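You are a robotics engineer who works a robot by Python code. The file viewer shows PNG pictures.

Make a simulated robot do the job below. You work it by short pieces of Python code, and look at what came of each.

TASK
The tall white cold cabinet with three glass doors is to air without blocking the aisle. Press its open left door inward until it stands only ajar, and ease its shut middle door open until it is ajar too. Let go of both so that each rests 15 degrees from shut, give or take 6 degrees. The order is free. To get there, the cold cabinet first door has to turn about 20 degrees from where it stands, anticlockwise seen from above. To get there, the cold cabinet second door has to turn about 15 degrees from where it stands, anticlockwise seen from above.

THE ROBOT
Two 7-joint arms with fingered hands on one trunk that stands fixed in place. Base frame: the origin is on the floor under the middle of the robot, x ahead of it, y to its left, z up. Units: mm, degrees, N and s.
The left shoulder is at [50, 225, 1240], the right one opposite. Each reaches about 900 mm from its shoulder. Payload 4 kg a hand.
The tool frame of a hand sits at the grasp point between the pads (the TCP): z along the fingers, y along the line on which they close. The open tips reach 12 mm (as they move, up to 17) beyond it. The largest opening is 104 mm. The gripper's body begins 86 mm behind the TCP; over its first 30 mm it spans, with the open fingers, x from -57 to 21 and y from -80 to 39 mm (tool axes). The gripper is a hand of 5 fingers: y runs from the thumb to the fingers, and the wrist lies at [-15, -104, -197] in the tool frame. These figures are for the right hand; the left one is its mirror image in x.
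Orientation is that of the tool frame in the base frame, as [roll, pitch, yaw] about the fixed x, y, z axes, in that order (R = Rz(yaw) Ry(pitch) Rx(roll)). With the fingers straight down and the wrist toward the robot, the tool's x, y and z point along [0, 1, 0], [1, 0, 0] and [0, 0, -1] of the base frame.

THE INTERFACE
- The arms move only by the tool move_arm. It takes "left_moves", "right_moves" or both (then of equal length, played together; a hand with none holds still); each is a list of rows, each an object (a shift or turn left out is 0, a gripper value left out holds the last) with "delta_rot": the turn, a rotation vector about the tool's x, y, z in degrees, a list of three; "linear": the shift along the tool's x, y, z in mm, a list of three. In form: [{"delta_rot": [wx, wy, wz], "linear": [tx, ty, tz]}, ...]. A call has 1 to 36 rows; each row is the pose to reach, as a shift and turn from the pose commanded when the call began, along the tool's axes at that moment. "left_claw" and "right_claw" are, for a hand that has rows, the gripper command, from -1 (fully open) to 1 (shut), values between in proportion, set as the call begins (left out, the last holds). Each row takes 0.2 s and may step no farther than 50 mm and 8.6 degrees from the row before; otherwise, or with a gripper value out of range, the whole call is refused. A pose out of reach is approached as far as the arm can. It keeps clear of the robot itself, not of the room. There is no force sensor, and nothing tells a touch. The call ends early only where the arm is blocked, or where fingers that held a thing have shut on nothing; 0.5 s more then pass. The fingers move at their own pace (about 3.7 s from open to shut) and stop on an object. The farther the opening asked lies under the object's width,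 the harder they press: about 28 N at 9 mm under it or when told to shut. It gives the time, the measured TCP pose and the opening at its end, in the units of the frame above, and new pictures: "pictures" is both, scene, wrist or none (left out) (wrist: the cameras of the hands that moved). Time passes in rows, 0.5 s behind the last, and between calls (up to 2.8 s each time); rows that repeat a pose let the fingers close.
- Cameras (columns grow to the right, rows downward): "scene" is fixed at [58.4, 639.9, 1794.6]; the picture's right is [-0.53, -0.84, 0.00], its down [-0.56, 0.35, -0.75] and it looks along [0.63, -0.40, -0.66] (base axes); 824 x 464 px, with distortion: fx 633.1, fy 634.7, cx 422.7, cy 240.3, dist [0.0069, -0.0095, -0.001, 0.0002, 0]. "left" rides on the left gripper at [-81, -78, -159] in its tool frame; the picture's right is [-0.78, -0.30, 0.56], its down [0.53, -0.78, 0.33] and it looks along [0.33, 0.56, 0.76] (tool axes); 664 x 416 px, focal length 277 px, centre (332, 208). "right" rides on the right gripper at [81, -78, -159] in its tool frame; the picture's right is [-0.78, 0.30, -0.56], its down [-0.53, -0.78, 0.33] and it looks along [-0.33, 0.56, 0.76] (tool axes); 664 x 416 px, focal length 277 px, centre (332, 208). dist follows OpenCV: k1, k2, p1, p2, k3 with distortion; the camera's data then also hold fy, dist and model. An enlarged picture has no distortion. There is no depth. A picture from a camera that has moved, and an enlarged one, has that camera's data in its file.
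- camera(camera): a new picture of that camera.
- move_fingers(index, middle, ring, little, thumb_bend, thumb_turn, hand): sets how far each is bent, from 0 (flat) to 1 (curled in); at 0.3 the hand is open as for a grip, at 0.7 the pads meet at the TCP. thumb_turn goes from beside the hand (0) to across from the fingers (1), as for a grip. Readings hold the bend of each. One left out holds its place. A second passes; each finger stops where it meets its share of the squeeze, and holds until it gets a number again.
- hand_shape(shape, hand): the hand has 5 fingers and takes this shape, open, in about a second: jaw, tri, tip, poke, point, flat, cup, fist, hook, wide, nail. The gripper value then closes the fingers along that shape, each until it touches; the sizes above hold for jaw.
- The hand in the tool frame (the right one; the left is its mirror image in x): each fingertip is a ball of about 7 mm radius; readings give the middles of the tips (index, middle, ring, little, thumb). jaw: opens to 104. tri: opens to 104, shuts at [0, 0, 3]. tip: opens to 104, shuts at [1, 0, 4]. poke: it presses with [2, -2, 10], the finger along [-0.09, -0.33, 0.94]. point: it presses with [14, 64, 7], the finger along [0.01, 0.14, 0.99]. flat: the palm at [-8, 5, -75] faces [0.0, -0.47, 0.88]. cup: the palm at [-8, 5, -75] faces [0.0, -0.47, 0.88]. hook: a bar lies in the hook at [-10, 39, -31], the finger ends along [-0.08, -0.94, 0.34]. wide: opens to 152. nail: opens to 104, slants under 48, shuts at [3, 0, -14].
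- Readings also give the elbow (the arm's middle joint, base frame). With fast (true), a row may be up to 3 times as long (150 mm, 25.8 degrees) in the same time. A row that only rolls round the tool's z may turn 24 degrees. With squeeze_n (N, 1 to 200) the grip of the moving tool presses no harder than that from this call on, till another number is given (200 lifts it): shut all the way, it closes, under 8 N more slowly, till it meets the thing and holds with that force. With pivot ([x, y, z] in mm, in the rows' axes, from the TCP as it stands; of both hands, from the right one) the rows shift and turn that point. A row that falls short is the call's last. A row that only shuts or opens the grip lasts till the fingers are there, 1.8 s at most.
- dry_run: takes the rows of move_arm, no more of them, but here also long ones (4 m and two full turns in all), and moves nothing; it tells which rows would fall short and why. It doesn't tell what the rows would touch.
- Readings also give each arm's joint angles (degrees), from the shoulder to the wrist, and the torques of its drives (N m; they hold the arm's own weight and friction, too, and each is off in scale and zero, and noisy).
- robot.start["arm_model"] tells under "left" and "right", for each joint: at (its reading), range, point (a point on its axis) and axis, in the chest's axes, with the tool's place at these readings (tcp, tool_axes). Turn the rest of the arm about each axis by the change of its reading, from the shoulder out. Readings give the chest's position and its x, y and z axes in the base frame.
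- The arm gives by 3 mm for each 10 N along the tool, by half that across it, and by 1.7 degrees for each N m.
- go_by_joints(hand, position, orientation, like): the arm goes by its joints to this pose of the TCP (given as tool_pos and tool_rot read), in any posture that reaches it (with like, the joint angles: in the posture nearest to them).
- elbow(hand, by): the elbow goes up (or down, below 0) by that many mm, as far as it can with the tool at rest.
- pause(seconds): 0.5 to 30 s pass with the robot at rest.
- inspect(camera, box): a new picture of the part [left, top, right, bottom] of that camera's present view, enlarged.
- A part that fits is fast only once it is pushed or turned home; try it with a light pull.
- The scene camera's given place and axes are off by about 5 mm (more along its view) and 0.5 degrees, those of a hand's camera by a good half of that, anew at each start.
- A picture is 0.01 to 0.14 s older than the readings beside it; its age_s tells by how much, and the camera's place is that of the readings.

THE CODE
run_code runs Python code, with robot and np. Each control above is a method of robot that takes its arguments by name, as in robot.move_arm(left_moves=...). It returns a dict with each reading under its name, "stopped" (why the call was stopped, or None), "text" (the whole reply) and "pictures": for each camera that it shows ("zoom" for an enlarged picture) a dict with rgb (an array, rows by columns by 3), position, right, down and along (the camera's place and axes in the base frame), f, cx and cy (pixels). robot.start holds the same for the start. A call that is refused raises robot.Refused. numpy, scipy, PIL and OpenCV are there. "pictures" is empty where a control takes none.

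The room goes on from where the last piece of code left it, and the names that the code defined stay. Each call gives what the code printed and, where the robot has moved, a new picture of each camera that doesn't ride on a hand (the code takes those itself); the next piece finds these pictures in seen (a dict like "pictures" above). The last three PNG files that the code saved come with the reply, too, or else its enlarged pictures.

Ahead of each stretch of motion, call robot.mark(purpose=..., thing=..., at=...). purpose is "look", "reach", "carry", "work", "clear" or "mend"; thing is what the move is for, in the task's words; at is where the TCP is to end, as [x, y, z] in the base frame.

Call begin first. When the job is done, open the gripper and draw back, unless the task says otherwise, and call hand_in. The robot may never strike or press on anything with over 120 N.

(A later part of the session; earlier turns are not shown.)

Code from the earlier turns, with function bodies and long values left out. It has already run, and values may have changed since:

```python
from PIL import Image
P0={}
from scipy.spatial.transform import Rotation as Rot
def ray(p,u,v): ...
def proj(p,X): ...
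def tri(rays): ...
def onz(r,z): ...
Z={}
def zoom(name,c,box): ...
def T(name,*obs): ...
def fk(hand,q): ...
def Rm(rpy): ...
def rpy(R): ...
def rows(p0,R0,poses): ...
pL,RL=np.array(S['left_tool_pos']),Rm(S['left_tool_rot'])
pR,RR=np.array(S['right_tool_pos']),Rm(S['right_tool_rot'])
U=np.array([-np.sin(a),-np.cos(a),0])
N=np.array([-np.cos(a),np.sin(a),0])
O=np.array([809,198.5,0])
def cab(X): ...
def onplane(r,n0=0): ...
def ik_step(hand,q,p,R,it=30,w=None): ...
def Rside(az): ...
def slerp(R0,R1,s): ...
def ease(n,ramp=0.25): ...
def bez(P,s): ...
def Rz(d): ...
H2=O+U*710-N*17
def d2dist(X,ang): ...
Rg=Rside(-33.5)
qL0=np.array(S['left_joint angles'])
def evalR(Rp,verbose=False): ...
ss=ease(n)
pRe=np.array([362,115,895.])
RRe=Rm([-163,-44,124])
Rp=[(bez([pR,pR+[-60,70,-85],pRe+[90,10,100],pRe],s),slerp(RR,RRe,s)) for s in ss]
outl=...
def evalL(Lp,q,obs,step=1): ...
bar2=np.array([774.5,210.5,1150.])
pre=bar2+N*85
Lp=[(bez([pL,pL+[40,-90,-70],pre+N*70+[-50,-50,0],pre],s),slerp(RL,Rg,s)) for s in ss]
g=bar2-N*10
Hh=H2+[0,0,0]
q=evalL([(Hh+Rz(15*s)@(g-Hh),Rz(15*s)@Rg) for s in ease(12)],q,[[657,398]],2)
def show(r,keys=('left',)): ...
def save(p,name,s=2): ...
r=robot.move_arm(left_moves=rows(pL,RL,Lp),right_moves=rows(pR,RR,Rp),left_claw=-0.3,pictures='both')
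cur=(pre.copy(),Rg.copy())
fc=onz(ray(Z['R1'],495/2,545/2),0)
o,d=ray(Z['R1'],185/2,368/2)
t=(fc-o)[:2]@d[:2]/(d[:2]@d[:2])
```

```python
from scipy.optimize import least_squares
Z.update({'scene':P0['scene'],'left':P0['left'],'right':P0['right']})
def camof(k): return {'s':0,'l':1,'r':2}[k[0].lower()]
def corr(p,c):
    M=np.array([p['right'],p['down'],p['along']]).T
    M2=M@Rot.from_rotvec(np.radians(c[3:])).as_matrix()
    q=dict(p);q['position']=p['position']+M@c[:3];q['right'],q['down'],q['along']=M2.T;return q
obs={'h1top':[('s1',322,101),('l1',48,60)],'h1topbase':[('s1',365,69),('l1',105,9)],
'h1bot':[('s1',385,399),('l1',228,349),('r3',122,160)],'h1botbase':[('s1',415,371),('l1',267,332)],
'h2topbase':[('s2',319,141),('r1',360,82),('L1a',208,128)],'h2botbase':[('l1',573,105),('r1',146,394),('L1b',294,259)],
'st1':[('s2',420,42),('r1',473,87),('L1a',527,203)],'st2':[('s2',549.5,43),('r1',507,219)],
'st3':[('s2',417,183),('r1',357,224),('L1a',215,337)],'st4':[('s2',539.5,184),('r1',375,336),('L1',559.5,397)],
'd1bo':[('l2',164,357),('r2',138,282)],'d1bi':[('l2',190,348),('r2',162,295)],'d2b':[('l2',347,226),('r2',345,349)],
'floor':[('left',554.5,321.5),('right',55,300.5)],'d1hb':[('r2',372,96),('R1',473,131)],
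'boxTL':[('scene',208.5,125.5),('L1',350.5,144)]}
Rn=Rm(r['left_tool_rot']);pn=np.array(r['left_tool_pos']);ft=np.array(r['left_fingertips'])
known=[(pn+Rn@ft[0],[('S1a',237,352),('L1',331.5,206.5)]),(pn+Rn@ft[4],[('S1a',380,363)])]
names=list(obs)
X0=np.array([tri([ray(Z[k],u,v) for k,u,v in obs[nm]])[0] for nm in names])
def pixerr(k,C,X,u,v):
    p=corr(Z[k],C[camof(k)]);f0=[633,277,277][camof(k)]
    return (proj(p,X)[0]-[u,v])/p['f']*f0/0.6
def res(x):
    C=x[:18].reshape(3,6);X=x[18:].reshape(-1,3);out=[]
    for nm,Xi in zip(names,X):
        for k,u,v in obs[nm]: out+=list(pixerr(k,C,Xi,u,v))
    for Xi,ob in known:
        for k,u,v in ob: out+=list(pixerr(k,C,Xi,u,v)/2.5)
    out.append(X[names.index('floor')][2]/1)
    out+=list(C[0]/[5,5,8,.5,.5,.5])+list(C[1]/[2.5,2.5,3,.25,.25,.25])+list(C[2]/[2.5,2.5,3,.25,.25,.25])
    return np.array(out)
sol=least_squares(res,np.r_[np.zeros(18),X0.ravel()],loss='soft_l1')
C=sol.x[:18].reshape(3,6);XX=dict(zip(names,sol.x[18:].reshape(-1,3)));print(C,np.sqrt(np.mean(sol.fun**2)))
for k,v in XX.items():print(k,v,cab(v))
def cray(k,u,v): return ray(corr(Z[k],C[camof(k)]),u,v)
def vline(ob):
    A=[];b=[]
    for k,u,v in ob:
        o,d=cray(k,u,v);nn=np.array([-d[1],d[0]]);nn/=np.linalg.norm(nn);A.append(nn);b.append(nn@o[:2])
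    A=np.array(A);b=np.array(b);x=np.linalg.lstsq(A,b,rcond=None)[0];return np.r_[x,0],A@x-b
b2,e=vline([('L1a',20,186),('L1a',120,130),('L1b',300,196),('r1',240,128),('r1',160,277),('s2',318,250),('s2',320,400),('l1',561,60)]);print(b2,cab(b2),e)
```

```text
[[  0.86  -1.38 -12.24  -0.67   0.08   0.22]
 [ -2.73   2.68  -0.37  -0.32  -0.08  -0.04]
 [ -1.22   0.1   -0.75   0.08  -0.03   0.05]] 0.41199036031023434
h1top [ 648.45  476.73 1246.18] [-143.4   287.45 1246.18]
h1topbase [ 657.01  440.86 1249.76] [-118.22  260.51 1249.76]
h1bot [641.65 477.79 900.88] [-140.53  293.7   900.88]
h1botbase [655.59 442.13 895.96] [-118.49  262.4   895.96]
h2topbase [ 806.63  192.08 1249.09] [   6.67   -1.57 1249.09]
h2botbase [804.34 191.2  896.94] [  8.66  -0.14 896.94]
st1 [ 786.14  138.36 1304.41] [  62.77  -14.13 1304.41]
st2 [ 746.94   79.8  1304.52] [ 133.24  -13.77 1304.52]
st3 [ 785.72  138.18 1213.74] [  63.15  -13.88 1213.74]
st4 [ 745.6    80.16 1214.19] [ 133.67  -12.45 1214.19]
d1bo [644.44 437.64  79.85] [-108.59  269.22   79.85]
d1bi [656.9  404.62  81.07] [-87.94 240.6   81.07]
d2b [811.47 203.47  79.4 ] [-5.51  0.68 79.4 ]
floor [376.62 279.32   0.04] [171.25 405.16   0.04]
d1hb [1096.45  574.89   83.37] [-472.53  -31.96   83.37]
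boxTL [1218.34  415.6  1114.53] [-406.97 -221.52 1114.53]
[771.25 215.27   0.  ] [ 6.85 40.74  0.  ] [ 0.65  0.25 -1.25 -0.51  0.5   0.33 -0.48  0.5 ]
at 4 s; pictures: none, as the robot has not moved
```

```python
A=onz(cray('r4',279,42),80);B=onz(cray('r4',269,415),80);print(np.degrees(np.arctan2(*(A-B)[:2])))
A=onz(cray('l2',347,226),80);B=onz(cray('l2',663,336),80);print(np.degrees(np.arctan2(*(A-B)[:2])))
A=onz(cray('scene',365/2,440/2),1000);B=onz(cray('scene',1555/2,452/2),1000);print(np.degrees(np.arctan2(*(A-B)[:2])))
for nm,u,v in [('d2 hinge stile L',452,0),('R',505,0),('R',264,459),('d3 L',543,0)]: print(nm,cab(onplane(cray('s4',u,v))))
def go(poses,**kw):
    global cur
    r=robot.move_arm(left_moves=rows(cur[0],cur[1],poses),**kw)
    cur=(np.array(poses[-1][0]),np.array(poses[-1][1]));return r
bar2=np.array([771.3,215.3,1150.]);g=bar2-N*10
robot.mark(purpose='reach',thing='handle of the cold cabinet middle door',at=[float(x) for x in g])
p0=cur[0]
r=go([(bez([p0,g+N*45,g],s),Rg) for s in ease(6,0.35)],left_claw=0.15)
show(r)
if r['stopped'] is None and np.linalg.norm(np.array(r['left_tool_pos'])-g)<4:
    r=go([(g,Rg)],left_claw=1,pictures='both');show(r)
    save(r['pictures']['left'],'L2');zoom('S2a','scene',[330,130,510,260])
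```

```text
33.73317560933244
34.18797153638242
33.56950246649322
d2 hinge stile L [703.85   0.   762.01]
R [728.85   0.   762.47]
R [732.28   0.   353.64]
d3 L [746.77  -0.   762.79]
stopped None t 6.0
left tool_pos [779.7, 210.3, 1150.1]
left tool_rot [128.0, 89.7, 94.4]
left width 45.1
left bend [0.53, 0.53, 0.53, 0.53, 0.52, 1.0]
left fingertips [[-6.0, 28.6, 3.7], [11.1, 29.2, 3.4], [27.3, 30.6, -0.1], [42.4, 31.9, -12.3], [-0.2, -30.0, 2.6]]
left joint angles [41.7, 24.0, -27.8, 87.8, -14.7, -38.5, 137.2]
left joint torques [18.15, 2.4, 4.69, 5.28, -0.73, 0.71, 0.01]
left elbow [279.6, 357.0, 1010.6]
stopped None t 8.7
left tool_pos [780.6, 207.5, 1149.1]
left tool_rot [115.3, 89.4, 82.0]
left width 0.0
left bend [0.71, 0.72, 0.71, 0.69, 0.69, 1.0]
left fingertips [[-6.1, 3.1, 2.7], [10.9, 0.6, 1.0], [28.5, 3.0, 0.2], [44.0, 10.2, -11.4], [0.9, -6.5, 1.7]]
left joint angles [41.7, 23.8, -27.8, 87.7, -15.1, -38.4, 137.2]
left joint torques [18.3, 4.07, 6.21, 5.26, -0.77, 0.41, 0.25]
left elbow [280.1, 358.8, 1008.4]
S2a (460, 824, 3) {'position': array([  58.4,  639.9, 1794.6]), 'right': array([-0.53, -0.84,  0.  ]), 'down': array([-0.56,  0.35, -0.75]), 'along': array([ 0.63, -0.4 , -0.66]), 'f': 2247.4, 'cx': 421.5, 'cy': 390.1, 'age_s': 0.112}
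at 9 s; pictures: scene, L2.png, S2a.png
```

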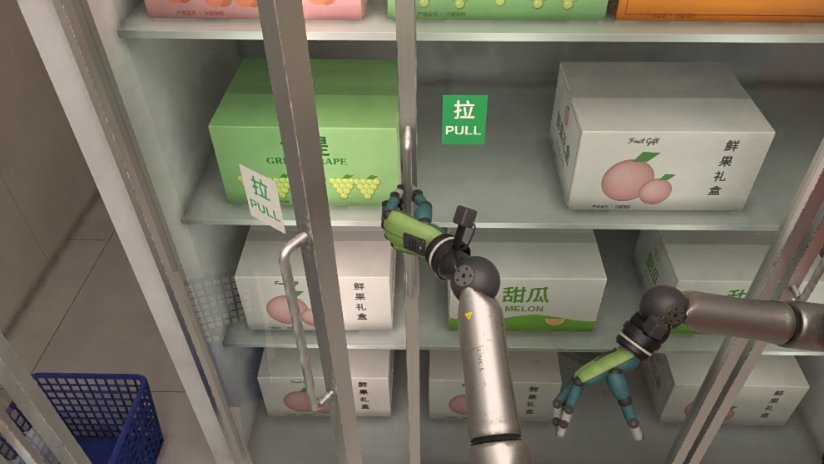

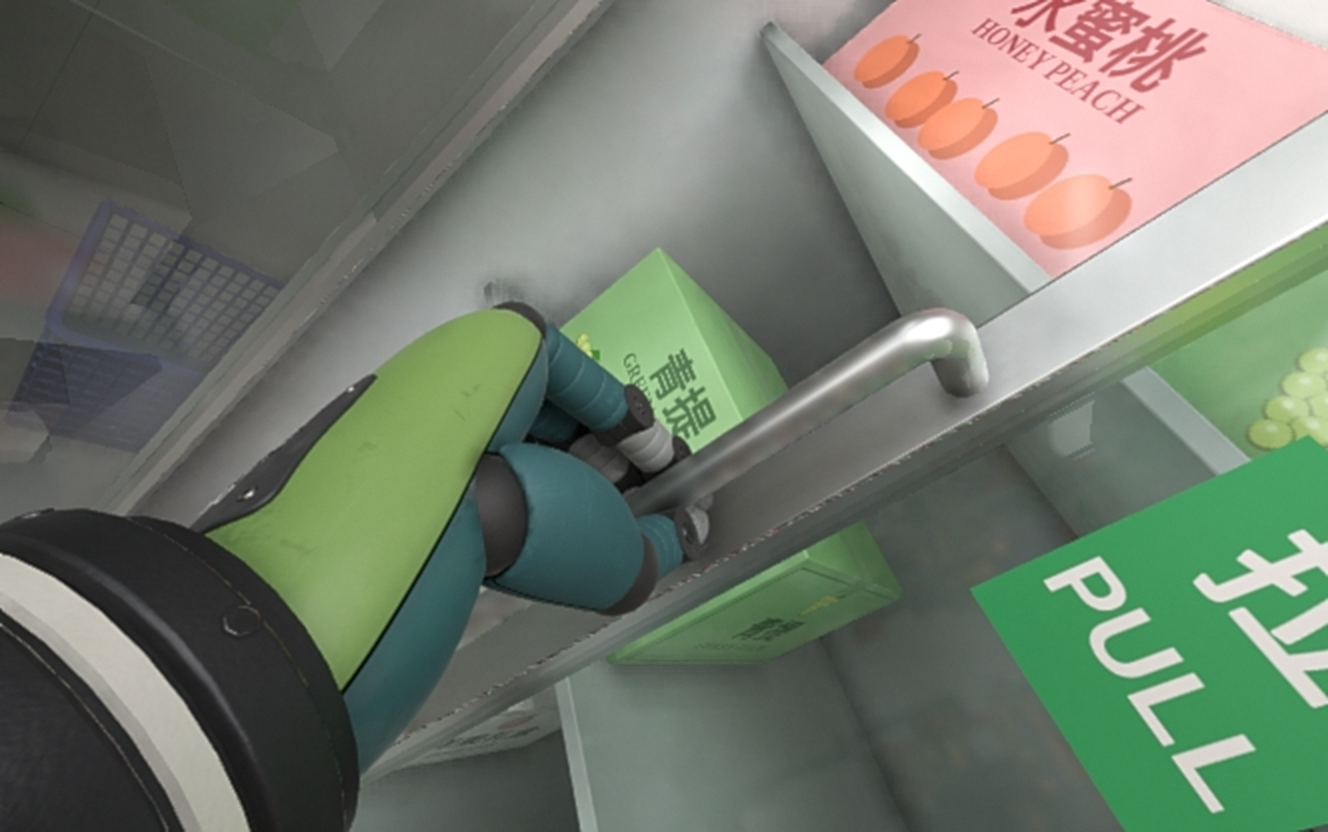

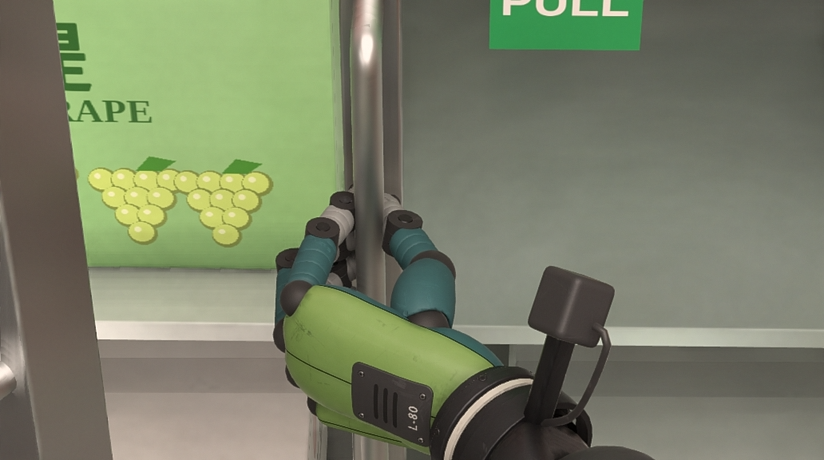

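```python
H2=O+U*726-N*12
path=[(H2+Rz(15*s)@(g+U*1.5*min(1,s*8)-H2),Rz(15*s)@Rg) for s in ease(18,0.35)]
robot.mark(purpose='work',thing='cold cabinet middle door',at=[float(x) for x in path[-1][0]])
r=go(path,pictures='both');show(r);print(cur[0])
save(r['pictures']['left'],'L3');Z['S3']=r['pictures']['scene'];zoom('S3a','scene',[250,130,600,330])
```

```text
stopped None t 12.6
left tool_pos [607.5, 284.9, 1149.2]
left tool_rot [92.5, 89.6, 73.9]
left width 0.0
left bend [0.71, 0.72, 0.71, 0.69, 0.69, 1.0]
left fingertips [[-6.1, 3.1, 2.7], [10.3, 0.9, 1.4], [27.3, 3.3, 0.1], [42.1, 11.2, -11.9], [0.9, -6.5, 1.7]]
left joint angles [17.1, 32.9, -17.2, 124.4, -25.2, -62.7, 140.7]
left joint torques [10.72, 3.93, 3.17, 6.59, -0.22, 1.51, 0.23]
left elbow [158.0, 412.1, 962.3]
[ 605.53  280.64 1150.  ]
S3a (460, 824, 3) {'position': array([  58.4,  639.9, 1794.6]), 'right': array([-0.53, -0.84,  0.  ]), 'down': array([-0.56,  0.35, -0.75]), 'along': array([ 0.63, -0.4 , -0.66]), 'f': 1459.8, 'cx': 406.6, 'cy': 253.3, 'age_s': 0.115}
at 13 s; pictures: scene, L3.png, S3a.png
```

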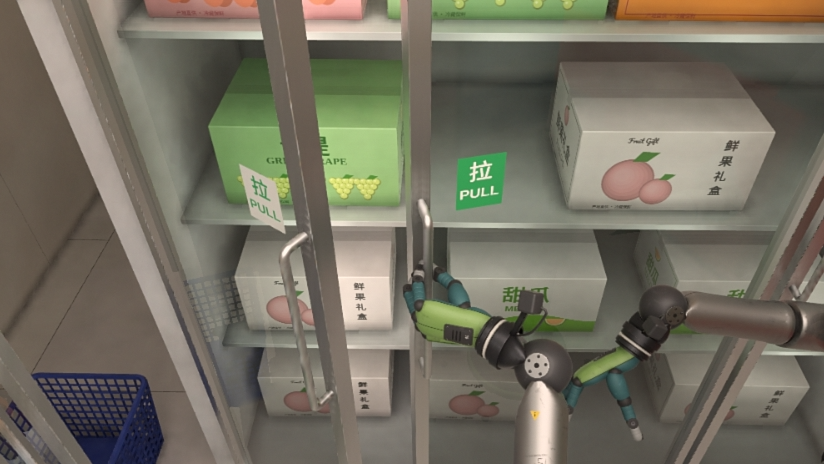

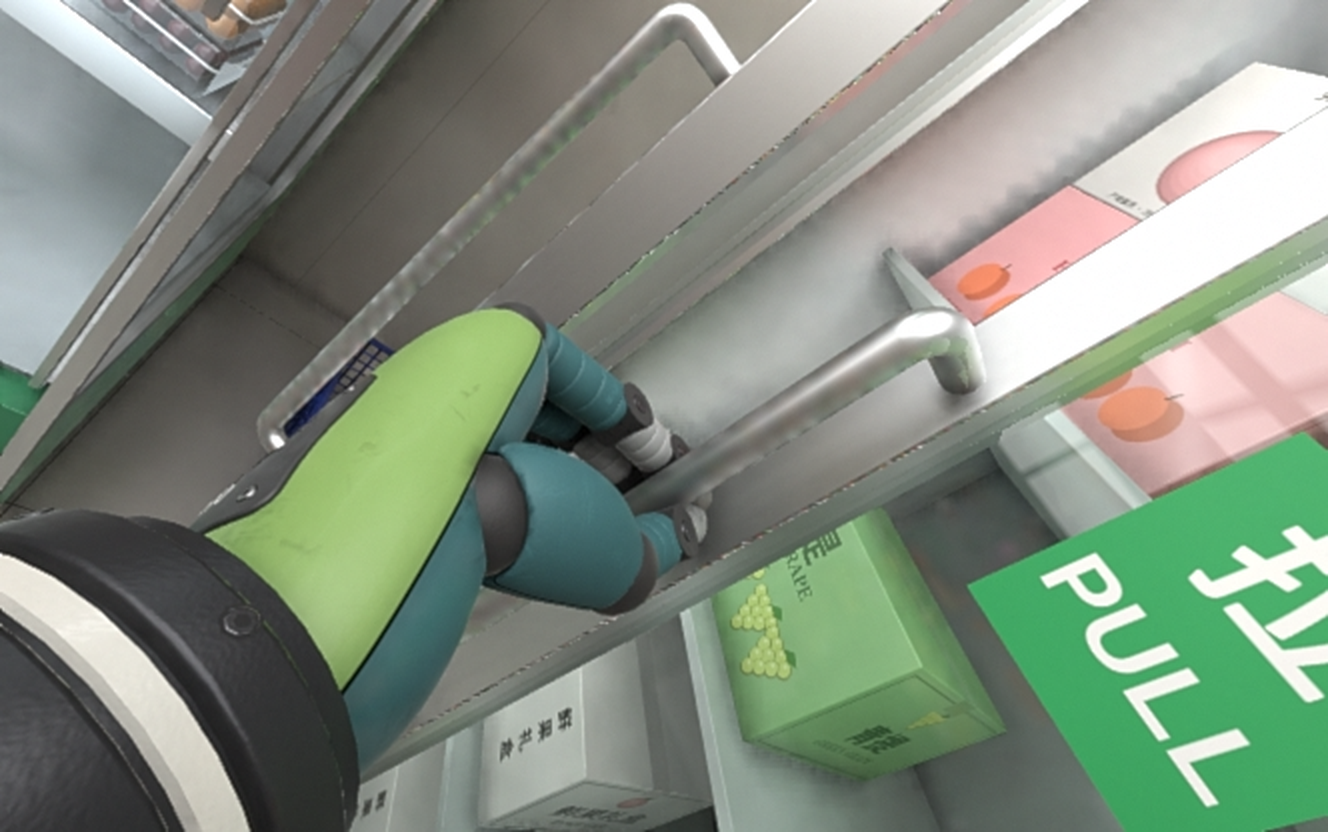

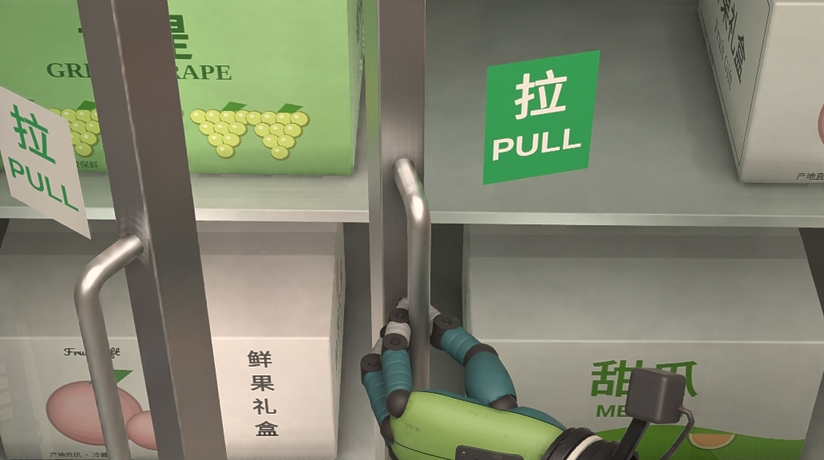

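```python
new={}
for nm,u,v in [('st1',486.5,67),('st2',600,49.5),('st3',483,185),('st4',588.5,167),('h2topbase',402,167)]:
    new[nm]=onz(cray('S3a',u,v),XX[nm][2])
for nh in (-12,-35):
    H=O+U*728+N*nh
    for nm in new:
        a0=(XX[nm]-H)[:2];a1=(new[nm]-H)[:2]
        print(nh,nm,new[nm],round(np.degrees(np.arctan2(a1[1],a1[0])-np.arctan2(a0[1],a0[0])),2),round(np.linalg.norm(a1)-np.linalg.norm(a0),1))
eo,e=vline([('L3',400,6),('L3',260,135),('L1',100,31),('L1',20,158),('l2',164,357),('r3',131,0),('r2',138,282),('S3a',113,0),('S3a',183,459)]);print('outer edge',eo,e)
ei,e=vline([('L3',470,4),('L3',300,147),('L1',218,6),('L1',120,128),('l2',190,348),('r2',162,295),('S3a',167,0),('S3a',226,459)]);print('inner edge',ei,e)
b1,e=vline([('L3',300,48),('L3',200,148),('S3a',96,350),('l1',130,205),('r3',105,80)]);print('bar1',b1,e)
A=onz(cray('r2',372,96),81);B=onz(cray('r2',162,295),81);print(A,B,np.degrees(np.arctan2((A-B)[1],(A-B)[0])))
hv,e=vline([('s5',170,0),('s5',347,459),('r3',594,0),('r2',372,96),('R1',517,0),('R1',473,131),('L2',307,0)]);print('hinge side',hv,cab(hv),e)
zoom('S3b','scene',[190,130,370,260])
```

```text
-12 st1 [ 629.74  219.45 1304.41] 15.17 4.1
-12 st2 [ 607.72  151.59 1304.52] 15.09 3.2
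-12 st3 [ 629.34  218.61 1213.74] 15.16 3.5
-12 st4 [ 607.22  151.42 1214.19] 15.0 3.3
-12 h2topbase [ 635.24  275.59 1249.09] 15.15 3.0
-35 st1 [ 629.74  219.45 1304.41] 15.07 10.0
-35 st2 [ 607.72  151.59 1304.52] 14.98 9.1
-35 st3 [ 629.34  218.61 1213.74] 15.06 9.5
-35 st4 [ 607.22  151.42 1214.19] 14.9 9.2
-35 h2topbase [ 635.24  275.59 1249.09] 15.06 8.9
outer edge [645.54 436.88   0.  ] [ 0.84  1.33 -0.93  0.18 -1.05  1.   -1.5   1.02 -1.08]
inner edge [657.47 403.51   0.  ] [ 0.77  1.38 -0.53 -0.16 -1.14 -0.5   0.35 -0.35]
bar1 [644.55 479.6    0.  ] [ 1.4   1.51 -0.04 -1.69 -1.44]
[1098.13  573.88   81.  ] [657.78 405.39  81.  ] 20.93844267978629
hinge side [1123.04  593.48    0.  ] [-502.69  -43.87    0.  ] [ 0.04 -0.26  0.74 -1.78  2.21 -2.31  1.31]
S3b (460, 824, 3) {'position': array([  58.4,  639.9, 1794.6]), 'right': array([-0.53, -0.84,  0.  ]), 'down': array([-0.56,  0.35, -0.75]), 'along': array([ 0.63, -0.4 , -0.66]), 'f': 2246.0, 'cx': 917.9, 'cy': 389.9, 'age_s': 0.115}
at 13 s; pictures: S3b.png
```

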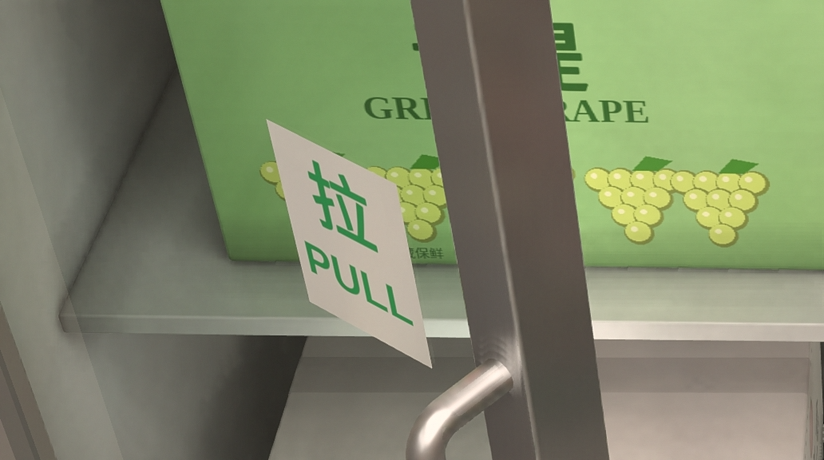

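```python
H2=O+U*728+N*2
D1=np.array([np.cos(np.radians(21)),np.sin(np.radians(21)),0]);N1=Rz(90)@D1
H1=eo+467*D1
zc=1345
cp=eo+15*D1+[0,0,zc]
tipoff=np.array([0,3,3.5])
def presspose(ang,az,gap=0):
    R=Rside(az);c=H1+Rz(ang)@(cp+N1*(7+gap)-H1);return c-R@tipoff,R
pp,Rpp=presspose(0,-72,45);pp=pp-D1*8
p0,R0=cur;zz=R0[:,2];yy=R0[:,1]
def sm(s): s=np.clip(s,0,1);return s*s*(3-2*s)
ctrl=[p0,p0-zz*75+yy*6,p0-zz*95+yy*10+[0,0,30],np.array([545,470,1345]),pp]
tt=np.linspace(0,1,400);cv=np.array([bez(ctrl,t) for t in tt]);al=np.r_[0,np.cumsum(np.linalg.norm(np.diff(cv,axis=0),axis=1))];print(al[-1])
def pose(s): return bez(ctrl,np.interp(s*al[-1],al,tt)),Rside(-18.5-53.5*sm((s-0.12)/0.88))
ol=[(22,8),(29,12),(37,5),(52,-15),(58,-45),(50,-82),(39,-100),(15,-129),(-20,-170)]
hand=np.array([[x,y,z] for x in(-15,10,35,55) for y,z in ol]+[[x,y,z] for x in (-10,10) for y,z in[(-22,6),(-30,11),(-38,3),(-50,-25),(-62,-60),(-80,-110)]]+[[-100,-100,-159],[-100,-60,-140]])
def segd(P,a,b):
    a=np.array(a,float);b=np.array(b,float);t=np.clip((P-a)@(b-a)/((b-a)@(b-a)),0,1);return np.linalg.norm(P-a-t[:,None]*(b-a),axis=1).min()
b2n=H2+Rz(15.15)@(b2-H2);e2o=H2+Rz(15.15)@(O-6*U-H2);e2i=H2+Rz(15.15)@(O-6*U-35*N-H2);up=np.array([0,0,1.])
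def clear(p,R,a1=0):
    P=hand@R.T+p;P2=P*[1,1,0];f=lambda X:H1+Rz(a1)@(X-H1)
    return dict(bar2=int(segd(P,b2n+900*up,b2n+1250*up)-7),edge2=int(segd(P2,e2o,e2i)),bar1=int(min(segd(P,f(b1)+900*up,f(b1)+1250*up),segd(P,f(b1)+1250*up,f(eo+14*D1)+1250*up))-7),edge1=int(min(segd(P2,f(eo),f(ei)),segd(P2,f(eo),f(eo+28*D1)))))
pathA=[pose(s) for s in ease(18,0.25)]
q=np.array(r['left_joint angles'])
for p,R in pathA:
    q,e=ik_step('left',q,p,R);PL=fk('left',q)[2];print(p.round(),q.round(),PL[3].round(),PL[5].round(),clear(p,R))
pathB=[presspose(20.2*s,-72+14*s) for s in np.linspace(0,1,6)]
for (p,R),s in zip(pathB,np.linspace(0,1,6)):
    q,e=ik_step('left',q,p,R);PL=fk('left',q)[2];print(p.round(),q.round(),PL[3].round(),PL[5].round(),clear(p,R,20.2*s))
print(robot.dry_run(left_moves=rows(*cur,pathA+pathB))['text'])
```

```text
350.10996511331734
[ 603.  282. 1150.] [ 17.  33. -17. 125. -25. -63. 141.] [154. 409. 961.] [ 383.  245. 1135.] {'bar2': 17, 'edge2': 22, 'bar1': 137, 'edge1': 85}
[ 595.  285. 1150.] [ 15.  34. -16. 127. -25. -63. 141.] [147. 414. 961.] [ 375.  249. 1135.] {'bar2': 12, 'edge2': 30, 'bar1': 138, 'edge1': 88}
[ 582.  291. 1152.] [ 13.  35. -15. 129. -24. -64. 141.] [135. 422. 963.] [ 362.  255. 1137.] {'bar2': 13, 'edge2': 44, 'bar1': 140, 'edge1': 93}
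[ 566.  301. 1158.] [ 11.  37. -12. 132. -22. -64. 141.] [121. 434. 968.] [ 345.  265. 1143.] {'bar2': 26, 'edge2': 63, 'bar1': 138, 'edge1': 101}
[ 551.  317. 1172.] [  8.  42.  -8. 135. -17. -64. 142.] [107. 456. 983.] [ 330.  285. 1157.] {'bar2': 37, 'edge2': 83, 'bar1': 133, 'edge1': 103}
[ 544.  334. 1190.] [  5.  48.  -1. 136.  -8. -60. 142.] [  92.  484. 1007.] [ 322.  315. 1175.] {'bar2': 47, 'edge2': 97, 'bar1': 122, 'edge1': 101}
[ 542.  351. 1209.] [  1.  55.   7. 135.   3. -53. 142.] [  74.  511. 1039.] [ 318.  350. 1194.] {'bar2': 58, 'edge2': 105, 'bar1': 108, 'edge1': 96}
[ 543.  369. 1228.] [ -5.  61.  15. 131.  14. -43. 141.] [  56.  535. 1076.] [ 320.  390. 1213.] {'bar2': 70, 'edge2': 114, 'bar1': 94, 'edge1': 87}
[ 546.  386. 1247.] [-13.  68.  25. 126.  27. -31. 137.] [  41.  553. 1118.] [ 327.  432. 1232.] {'bar2': 83, 'edge2': 123, 'bar1': 81, 'edge1': 76}
[ 551.  403. 1266.] [-26.  76.  37. 119.  47. -18. 125.] [  33.  568. 1168.] [ 339.  475. 1251.] {'bar2': 97, 'edge2': 133, 'bar1': 65, 'edge1': 65}
[ 558.  420. 1284.] [-41.  81.  51. 110.  99. -12.  78.] [  37.  573. 1204.] [ 356.  516. 1269.] {'bar2': 113, 'edge2': 143, 'bar1': 49, 'edge1': 55}
[ 566.  437. 1301.] [-24.  84.  37. 101. 136. -20.  42.] [  55.  574. 1210.] [ 376.  554. 1286.] {'bar2': 132, 'edge2': 154, 'bar1': 34, 'edge1': 47}
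[ 578.  454. 1317.] [-18.  91.  27.  91. 164. -28.  19.] [  73.  575. 1251.] [ 399.  588. 1302.] {'bar2': 151, 'edge2': 165, 'bar1': 23, 'edge1': 40}
[ 592.  469. 1331.] [-41.  97.  47.  80. 164. -37.  12.] [  98.  571. 1275.] [ 423.  619. 1317.] {'bar2': 169, 'edge2': 174, 'bar1': 23, 'edge1': 38}
[ 606.  480. 1340.] [-60. 100.  68.  72. 164. -43.  13.] [ 124.  566. 1274.] [ 443.  635. 1325.] {'bar2': 182, 'edge2': 180, 'bar1': 28, 'edge1': 41}
[ 619.  487. 1344.] [-66. 103.  79.  67. 164. -46.  14.] [ 140.  562. 1276.] [ 451.  642. 1354.] {'bar2': 189, 'edge2': 183, 'bar1': 32, 'edge1': 42}
[ 627.  490. 1345.] [-66. 104.  80.  64. 164. -47.  14.] [ 149.  559. 1280.] [ 457.  646. 1362.] {'bar2': 192, 'edge2': 185, 'bar1': 34, 'edge1': 42}
[ 630.  490. 1345.] [-66. 105.  80.  63. 164. -48.  14.] [ 151.  558. 1281.] [ 459.  646. 1365.] {'bar2': 193, 'edge2': 185, 'bar1': 35, 'edge1': 42}
[ 653.  451. 1345.] [-66. 107.  81.  67. 164. -41.  14.] [ 165.  553. 1288.] [ 479.  607. 1374.] {'bar2': 161, 'edge2': 143, 'bar1': 37, 'edge1': 5}
[ 665.  421. 1345.] [-66. 108.  79.  73. 164. -32.  17.] [ 166.  553. 1288.] [ 487.  569. 1366.] {'bar2': 140, 'edge2': 111, 'bar1': 37, 'edge1': 5}
[ 679.  393. 1345.] [-66. 109.  77.  78. 164. -24.  20.] [ 174.  549. 1290.] [ 497.  532. 1357.] {'bar2': 123, 'edge2': 83, 'bar1': 37, 'edge1': 5}
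[ 695.  365. 1345.] [-66. 112.  74.  81. 164. -16.  23.] [ 187.  543. 1295.] [ 511.  495. 1342.] {'bar2': 114, 'edge2': 61, 'bar1': 37, 'edge1': 5}
[ 713.  338. 1345.] [-65. 115.  69.  83. 163.  -8.  27.] [ 204.  534. 1305.] [ 525.  460. 1330.] {'bar2': 107, 'edge2': 40, 'bar1': 37, 'edge1': 5}
[ 732.  313. 1345.] [-62. 120.  64.  83. 163.  -1.  30.] [ 222.  520. 1322.] [ 539.  425. 1330.] {'bar2': 101, 'edge2': 30, 'bar1': 37, 'edge1': 5}
every row is in reach
left fingertips at the last pose, as now bent (base frame): [[737.0, 313.0, 1351.0], [734.0, 314.0, 1335.0], [736.0, 316.0, 1318.0], [736.0, 330.0, 1303.0], [729.0, 309.0, 1345.0]]
at 13 s; pictures: scene
```

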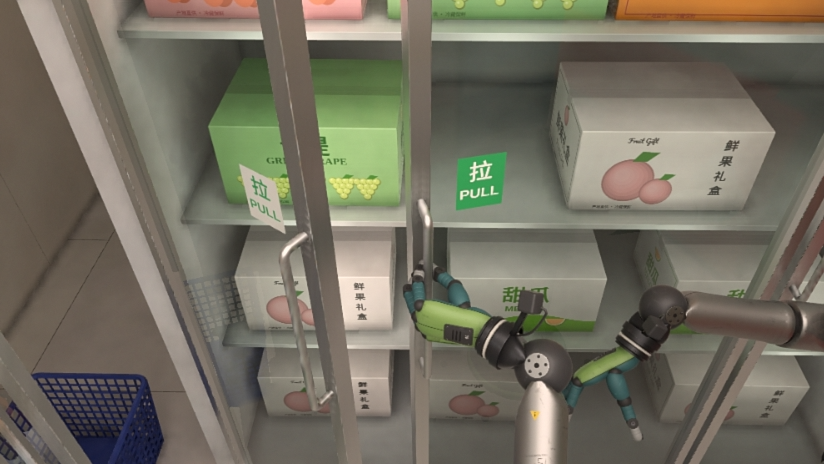

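```python
tips=np.array([[-6,5,3.5],[11,4,3],[27.5,5,0],[42,10,-12],[0.5,-7,2.5]])
def Rap(az,pit,roll=0):
    R=Rside(az);ha=np.radians(az+37);ax=np.array([-np.sin(ha),np.cos(ha),0]);hx=np.array([np.cos(ha),np.sin(ha),0])
    return Rot.from_rotvec(ax*np.radians(pit)).as_matrix()@Rot.from_rotvec(hx*np.radians(roll)).as_matrix()@R
def presspose(ang,R,gap=0,tips=tips):
    nn=Rz(ang)@N1;c=H1+Rz(ang)@(cp-H1);tw=tips@R.T;dep=tw@nn;w=np.exp(-(dep-dep.min())/2);w/=w.sum();m=w@tw
    m=m-nn*(m@nn);m[2]=0
    return c-m+nn*(7+gap-dep.min()),R
q0=np.array(r['left_joint angles'])
def plan(az0,az1,pit,roll):
    Ra,Rb=Rap(az0,pit,roll),Rap(az1,pit,roll)
    pp=presspose(0,Ra,45)[0]-D1*8
    ctrl=[p0,p0-zz*75+yy*6,p0-zz*95+yy*10+[0,0,30],np.array([540,470,zc+10]),pp]
    cv=np.array([bez(ctrl,t) for t in tt]);al=np.r_[0,np.cumsum(np.linalg.norm(np.diff(cv,axis=0),axis=1))]
    A=[(bez(ctrl,np.interp(s*al[-1],al,tt)),slerp(R0,Ra,sm((s-0.12)/0.88))) for s in ease(16,0.25)]
    B=[presspose(20.2*s,slerp(Ra,Rb,s)) for s in np.linspace(0,1,6)]
    return A,B
for az0,az1 in[(-45,-50),(-55,-55)]:
  for pit in(-30,-15,0,20):
    for roll in (0,25):
        A,B=plan(az0,az1,pit,roll);q=q0.copy();tr=np.zeros(7);qs=[]
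        for p,R in A+B:
            qn,e=ik_step('left',q,p,R);tr+=abs(qn-q);q=qn;qs.append(q)
        print(az0,az1,pit,roll,int(tr.sum()),qs[15].round(),qs[-1].round(),fk('left',qs[15])[2][3].round(),clear(*B[-1],20.2))
```

```text
-45 -50 -30 0 397 [ 27.  60.  -1.  88.   1.  10. 152.] [ 47.  39. -19.  86.  -7.  -1. 145.] [ 148.  527. 1091.] {'bar2': 48, 'edge2': 18, 'bar1': 56, 'edge1': 5}
-45 -50 -30 25 387 [ 28.  59.   1.  87. -14.  10. 142.] [ 49.  41. -21.  85. -21.  -2. 137.] [ 152.  527. 1093.] {'bar2': 53, 'edge2': 19, 'bar1': 59, 'edge1': 2}
-45 -50 -15 0 495 [ 40.  80. -27.  91.  26.   3. 148.] [ 61.  54. -41.  89.  19. -13. 139.] [ 108.  568. 1199.] {'bar2': 67, 'edge2': 21, 'bar1': 46, 'edge1': 4}
-45 -50 -15 25 518 [ 46.  82. -32.  91.  10.   3. 140.] [ 70.  58. -53.  88.   7. -12. 132.] [ 107.  570. 1210.] {'bar2': 72, 'edge2': 22, 'bar1': 65, 'edge1': 2}
-45 -50 0 0 655 [-29.  98.  36.  91. 117.  -8.  70.] [-37. 136.  20.  89. 134.  21.  85.] [  94.  570. 1285.] {'bar2': 95, 'edge2': 23, 'bar1': 38, 'edge1': 7}
-45 -50 0 25 736 [-32.  98.  42.  90. 112. -11.  50.] [-34. 140.  16.  88. 129.  22.  70.] [  95.  570. 1284.] {'bar2': 95, 'edge2': 22, 'bar1': 56, 'edge1': 1}
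-45 -50 20 0 584 [-18. 108.  26.  84. 117. -30.  79.] [-35. 135.  30.  83. 119. -12.  99.] [ 104.  554. 1348.] {'bar2': 122, 'edge2': 23, 'bar1': 30, 'edge1': 7}
-45 -50 20 25 591 [-21. 108.  33.  83. 115. -33.  55.] [-38. 133.  36.  80. 116. -17.  74.] [ 110.  554. 1345.] {'bar2': 116, 'edge2': 22, 'bar1': 47, 'edge1': 4}
-55 -55 -30 0 462 [ 31.  65.  -9.  82.   6.  23. 157.] [ 49.  43. -23.  83.  -4.   5. 148.] [ 146.  540. 1120.] {'bar2': 58, 'edge2': 20, 'bar1': 55, 'edge1': 4}
-55 -55 -30 25 435 [ 34.  62.  -6.  79. -10.  23. 145.] [ 51.  43. -23.  83. -19.   4. 139.] [ 161.  533. 1113.] {'bar2': 60, 'edge2': 19, 'bar1': 60, 'edge1': 3}
-55 -55 -15 0 642 [-29. 106.  19.  83.  66.  31. 131.] [-52. 127.  39.  86. 116.  32.  88.] [ 116.  560. 1319.] {'bar2': 76, 'edge2': 25, 'bar1': 45, 'edge1': 3}
-55 -55 -15 25 657 [ 53.  79. -36.  82.  -8.  19. 159.] [ 79.  60. -66.  85. -20.  -5. 167.] [ 124.  566. 1205.] {'bar2': 80, 'edge2': 25, 'bar1': 64, 'edge1': 1}
-55 -55 0 0 730 [-43.  99.  50.  82. 164. -21.  23.] [-57. 121.  57.  86. 164.   4.  32.] [ 108.  568. 1283.] {'bar2': 99, 'edge2': 27, 'bar1': 37, 'edge1': 5}
-55 -55 0 25 740 [-43.  99.  53.  81. 159. -22.   3.] [-54. 122.  55.  84. 164.   2.   9.] [ 110.  568. 1286.] {'bar2': 98, 'edge2': 26, 'bar1': 56, 'edge1': 1}
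-55 -55 20 0 634 [-27. 108.  35.  76. 139. -37.  54.] [-38. 133.  33.  79. 141. -15.  72.] [ 120.  554. 1341.] {'bar2': 123, 'edge2': 27, 'bar1': 29, 'edge1': 6}
-55 -55 20 25 653 [-31. 108.  42.  74. 136. -40.  31.] [-40. 132.  39.  76. 135. -19.  51.] [ 126.  553. 1339.] {'bar2': 117, 'edge2': 26, 'bar1': 48, 'edge1': 5}
at 13 s; pictures: none, as the robot has not moved
```

```python
hand_open=hand.copy()
olc=[(5,10),(20,0),(35,-20),(48,-50),(50,-82),(39,-100),(15,-129),(-20,-170)]
hand_closed=np.array([[x,y,z] for x in(-13,10,35) for y,z in olc]+[[55,y,z] for y,z in olc[2:]]+[[x,y,z] for x in (-10,10) for y,z in[(-14,5),(-27,-12),(-35,-30),(-42,-50),(-48,-80),(-80,-112)]]+[[-100,-100,-159],[-100,-60,-140]])
for az0,az1,pit,roll in[(-55,-58,-30,25),(-55,-58,-30,40),(-58,-58,-28,35),(-60,-60,-32,45),(-52,-60,-30,35)]:
    A,B=plan(az0,az1,pit,roll);q=q0.copy();tr=np.zeros(7);qs=[]
    for p,R in A+B:
        qn,e=ik_step('left',q,p,R);tr+=abs(qn-q);q=qn;qs.append(q)
    hand=hand_closed
    print(az0,az1,pit,roll,int(tr.sum()),qs[15].round(),qs[-1].round(),clear(*B[-1],20.2),'z',B[0][1][:,2])
    hand=hand_open
    cl=[clear(*a) for a in A[3:]];print('  min on way',{k:min(c[k] for c in cl) for k in cl[0]})
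    for ang,(p,R) in((0,B[0]),(20.2,B[-1])):
        tw=(tips@R.T+p-H1)@Rz(ang)+H1-eo;print('  along',(tw@D1).round(),'gap',(tw@N1-7).round(1))
```

```text
-55 -58 -30 25 429 [ 34.  62.  -6.  79. -10.  23. 145.] [ 51.  44. -24.  81. -18.   8. 141.] {'bar2': 65, 'edge2': 33, 'bar1': 58, 'edge1': 0} z [ 0.61 -0.77  0.18]
  min on way {'bar2': 32, 'edge2': 75, 'bar1': 34, 'edge1': 36}
  along [17. 27. 37. 46. 12.] gap [ 2.9  3.7  7.6 21.2  0. ]
  along [ 3. 13. 23. 37. -2.] gap [ 3.4  0.4 -0.   8.9  2.7]
-55 -58 -30 40 427 [ 33.  60.  -2.  80. -19.  23. 138.] [ 52.  43. -23.  81. -27.   8. 135.] {'bar2': 67, 'edge2': 39, 'bar1': 54, 'edge1': 0} z [ 0.7  -0.71  0.06]
  min on way {'bar2': 32, 'edge2': 75, 'bar1': 40, 'edge1': 36}
  along [16. 28. 38. 47. 13.] gap [ 1.1  5.7 13.  29.3  0. ]
  along [ 9. 21. 34. 49.  6.] gap [ 0.2 -0.   2.4 14.1  0.3]
-58 -58 -28 35 454 [ 37.  64.  -8.  78. -13.  27. 142.] [ 54.  46. -28.  81. -23.   7. 138.] {'bar2': 69, 'edge2': 37, 'bar1': 57, 'edge1': 0} z [ 0.63 -0.77  0.07]
  min on way {'bar2': 32, 'edge2': 75, 'bar1': 36, 'edge1': 38}
  along [17. 27. 38. 47. 13.] gap [ 1.2  4.3 10.2 25.4  0. ]
  along [ 8. 19. 32. 46.  4.] gap [ 0.8 -0.   1.8 12.9  1. ]
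-60 -60 -32 45 440 [ 37.  57.  -1.  76. -23.  31. 136.] [ 51.  40. -19.  79. -32.  13. 132.] {'bar2': 68, 'edge2': 40, 'bar1': 52, 'edge1': 0} z [ 0.66 -0.74  0.06]
  min on way {'bar2': 32, 'edge2': 75, 'bar1': 40, 'edge1': 37}
  along [15. 28. 40. 49. 14.] gap [ 0.6  5.  12.2 28.3  0. ]
  along [ 9. 22. 36. 50.  7.] gap [ 0.1  0.   2.6 14.4  0.2]
-52 -60 -30 35 409 [ 32.  61.  -2.  83. -17.  19. 140.] [ 53.  43. -24.  80. -24.  11. 137.] {'bar2': 69, 'edge2': 37, 'bar1': 56, 'edge1': 0} z [ 0.71 -0.7   0.1 ]
  min on way {'bar2': 32, 'edge2': 75, 'bar1': 38, 'edge1': 35}
  along [17. 28. 38. 46. 14.] gap [ 1.9  5.8 12.6 28.5 -0. ]
  along [ 6. 17. 29. 44.  2.] gap [ 1.6 -0.   1.  11.3  1.5]
at 13 s; pictures: none, as the robot has not moved
```

```python
A,B=plan(-52,-60,-30,42)
d=robot.dry_run(left_moves=rows(*cur,A+B))['text'];print(d)
print([clear(*a)['bar2'] for a in A[:6]])
assert 'every row is in reach' in d
robot.mark(purpose='clear',thing='handle of the cold cabinet middle door',at=[float(x) for x in cur[0]])
r=go([cur],left_claw=0.15);show(r)
if r['left_width']>38:
    robot.mark(purpose='reach',thing='cold cabinet left door',at=[float(x) for x in A[-1][0]])
    r=go(A,pictures='both');show(r);print(cur[0])
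    save(r['pictures']['left'],'L4');Z['S4']=r['pictures']['scene'];zoom('S4a','scene',[180,110,530,306])
```

```text
every row is in reach
left fingertips at the last pose, as now bent (base frame): [[731.0, 308.0, 1351.0], [738.0, 317.0, 1339.0], [749.0, 327.0, 1331.0], [754.0, 346.0, 1326.0], [730.0, 308.0, 1341.0]]
[16, 11, 17, 32, 43, 54]
stopped None t 14.4
left tool_pos [606.6, 282.0, 1149.1]
left tool_rot [-179.5, 90.0, 161.8]
left width 43.0
left bend [0.53, 0.53, 0.53, 0.53, 0.54, 1.0]
left fingertips [[-5.6, 29.5, 4.0], [11.1, 28.9, 4.3], [27.9, 30.2, 0.3], [42.3, 32.0, -11.7], [-0.1, -29.6, 2.6]]
left joint angles [17.2, 32.6, -17.2, 124.6, -25.0, -62.9, 140.7]
left joint torques [11.73, 4.98, 4.53, 4.61, -0.91, 0.84, 0.07]
left elbow [157.0, 409.3, 964.7]
stopped None t 17.9
left tool_pos [632.7, 492.5, 1344.4]
left tool_rot [86.3, 40.3, 46.0]
left width 43.6
left bend [0.53, 0.53, 0.53, 0.53, 0.54, 1.0]
left fingertips [[-5.6, 29.5, 4.0], [11.1, 28.9, 4.3], [27.9, 30.2, 0.3], [42.3, 32.0, -11.7], [-0.1, -29.6, 2.6]]
left joint angles [31.8, 60.2, -0.6, 83.1, -21.2, 18.9, 136.8]
left joint torques [11.99, 12.64, 6.83, 4.17, 0.35, -0.04, 0.05]
left elbow [161.5, 528.0, 1103.0]
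[ 632.91  492.41 1345.  ]
S4a (460, 824, 3) {'position': array([  58.4,  639.9, 1794.6]), 'right': array([-0.53, -0.84,  0.  ]), 'down': array([-0.56,  0.35, -0.75]), 'along': array([ 0.63, -0.4 , -0.66]), 'f': 1490.3, 'cx': 571.1, 'cy': 305.5, 'age_s': 0.102}
at 18 s; pictures: scene, L4.png, S4a.png
```

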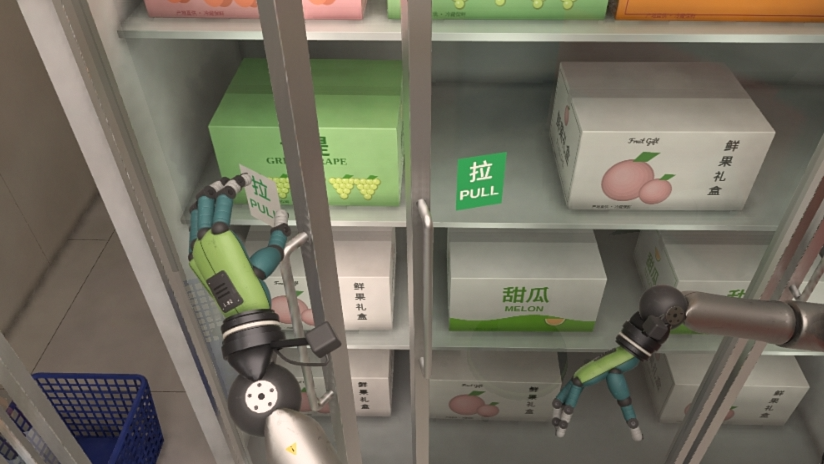

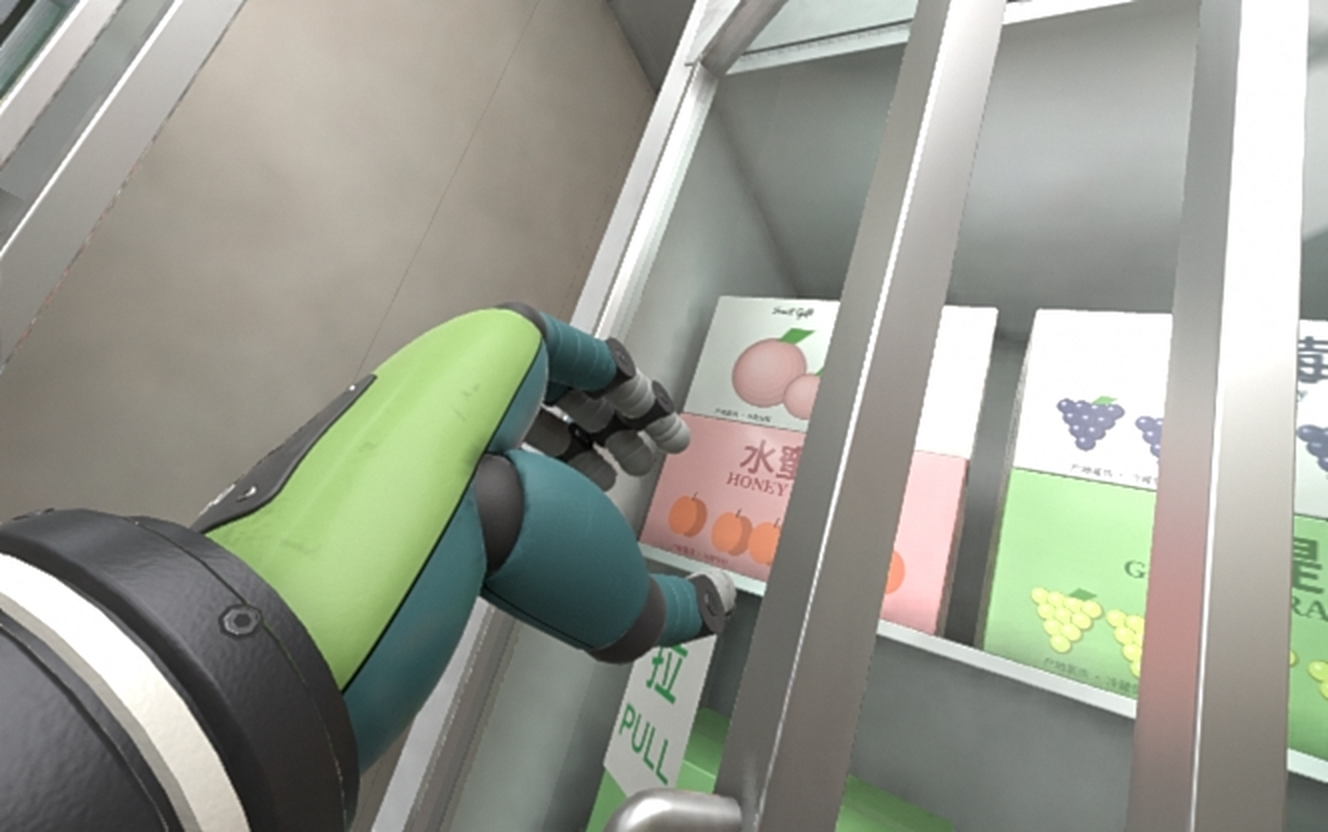

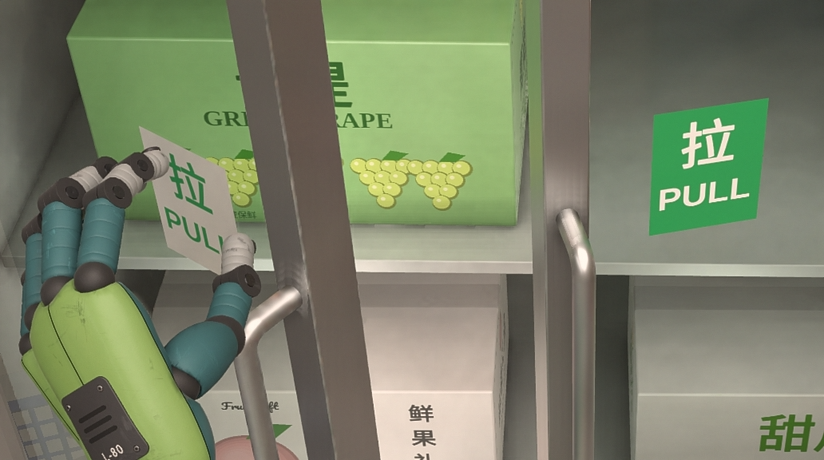

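```python
def ondoor1(r_):
    o,d=r_;X=o+d*(((eo-o)@N1)/(d@N1));return (X-eo)@D1,X[2]
chk=[ondoor1(cray('L4',u/2,v/2)) for u,v in[(815,580),(767,580),(890,280),(846,280)]];print(chk)
st1={nm:onz(cray('S3b',u,v),z) for nm,u,v,z in[('TL',266.5,119,1304.4),('TR',396,183,1304.4),('BL',310,302,1214),('BR',432,368,1214)]};print(st1)
assert abs(chk[0][0])<7
Ra,Rb=Rap(-52,-30,42),Rap(-60,-30,42)
def press(ang,gap=0,side=0):
    R=slerp(Ra,Rb,min(1,ang/20.2));nn=Rz(ang)@N1;c=H1+Rz(ang)@(eo+(14+side)*D1+[0,0,zc+5]-H1);tw=tips@R.T
    m=tw[0]-nn*(tw[0]@nn)
    return c-m+nn*(7+gap-(tw@nn).min()),R
pc=press(0)[0];ps=cur[0];La=np.linalg.norm(pc-ps);Lb=np.radians(20.3)*453
v=np.array([3,5,5.5,5.5,5.5,5.5,5.5,5.5,5.5]);sa=np.cumsum(v)/v.sum()
v=np.array([6,8,10,12,13,13,13,13,13,13,12,10,8,6,4,2.5,1]);sb=np.cumsum(v)/v.sum()
path=[(ps+(pc-ps)*s,Ra) for s in sa]+[press(20.3*s) for s in sb]
hand=hand_closed;print(La,Lb,clear(*path[-1],20.3))
d=robot.dry_run(left_moves=rows(*cur,path))['text'];assert 'every row is in reach' in d,d
robot.mark(purpose='work',thing='cold cabinet left door',at=[float(x) for x in path[-1][0]])
r=go(path,left_claw=1,pictures='both');show(r);print(cur[0])
save(r['pictures']['left'],'L5');Z['S5']=r['pictures']['scene'];zoom('S5a','scene',[250,70,550,238])
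```

```text
[(np.float64(-2.270120276931383), np.float64(1337.6598759170745)), (np.float64(24.430932185204714), np.float64(1332.8689531767934)), (np.float64(-4.101779952837003), np.float64(1464.0673100543854)), (np.float64(23.77602230416221), np.float64(1473.911463678503))]
{'TL': array([ 781.16,  474.63, 1304.4 ]), 'TR': array([ 716.37,  448.85, 1304.4 ]), 'BL': array([ 780.23,  474.96, 1214.  ]), 'BR': array([ 715.45,  449.28, 1214.  ])}
45.44670755101314 160.49873268414655 {'bar2': 73, 'edge2': 44, 'bar1': 50, 'edge1': 0}
stopped None t 23.6
left tool_pos [735.6, 315.7, 1341.2]
left tool_rot [86.1, 40.2, 38.1]
left width 0.0
left bend [0.7, 0.71, 0.71, 0.71, 0.74, 1.0]
left fingertips [[-7.6, 2.7, 3.9], [11.5, 2.2, 2.7], [28.9, 4.3, -0.3], [42.3, 6.2, -12.0], [0.9, 1.2, -1.0]]
left joint angles [53.6, 43.0, -23.8, 77.6, -24.4, 12.1, 130.9]
left joint torques [18.44, 5.75, 5.97, 4.32, 0.17, 0.09, 0.08]
left elbow [271.8, 457.4, 1098.9]
[ 735.42  313.98 1342.14]
S5a (460, 824, 3) {'position': array([  58.4,  639.9, 1794.6]), 'right': array([-0.53, -0.84,  0.  ]), 'down': array([-0.56,  0.35, -0.75]), 'along': array([ 0.63, -0.4 , -0.66]), 'f': 1739.2, 'cx': 474.3, 'cy': 466.0, 'age_s': 0.09}
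at 24 s; pictures: scene, L5.png, S5a.png
```

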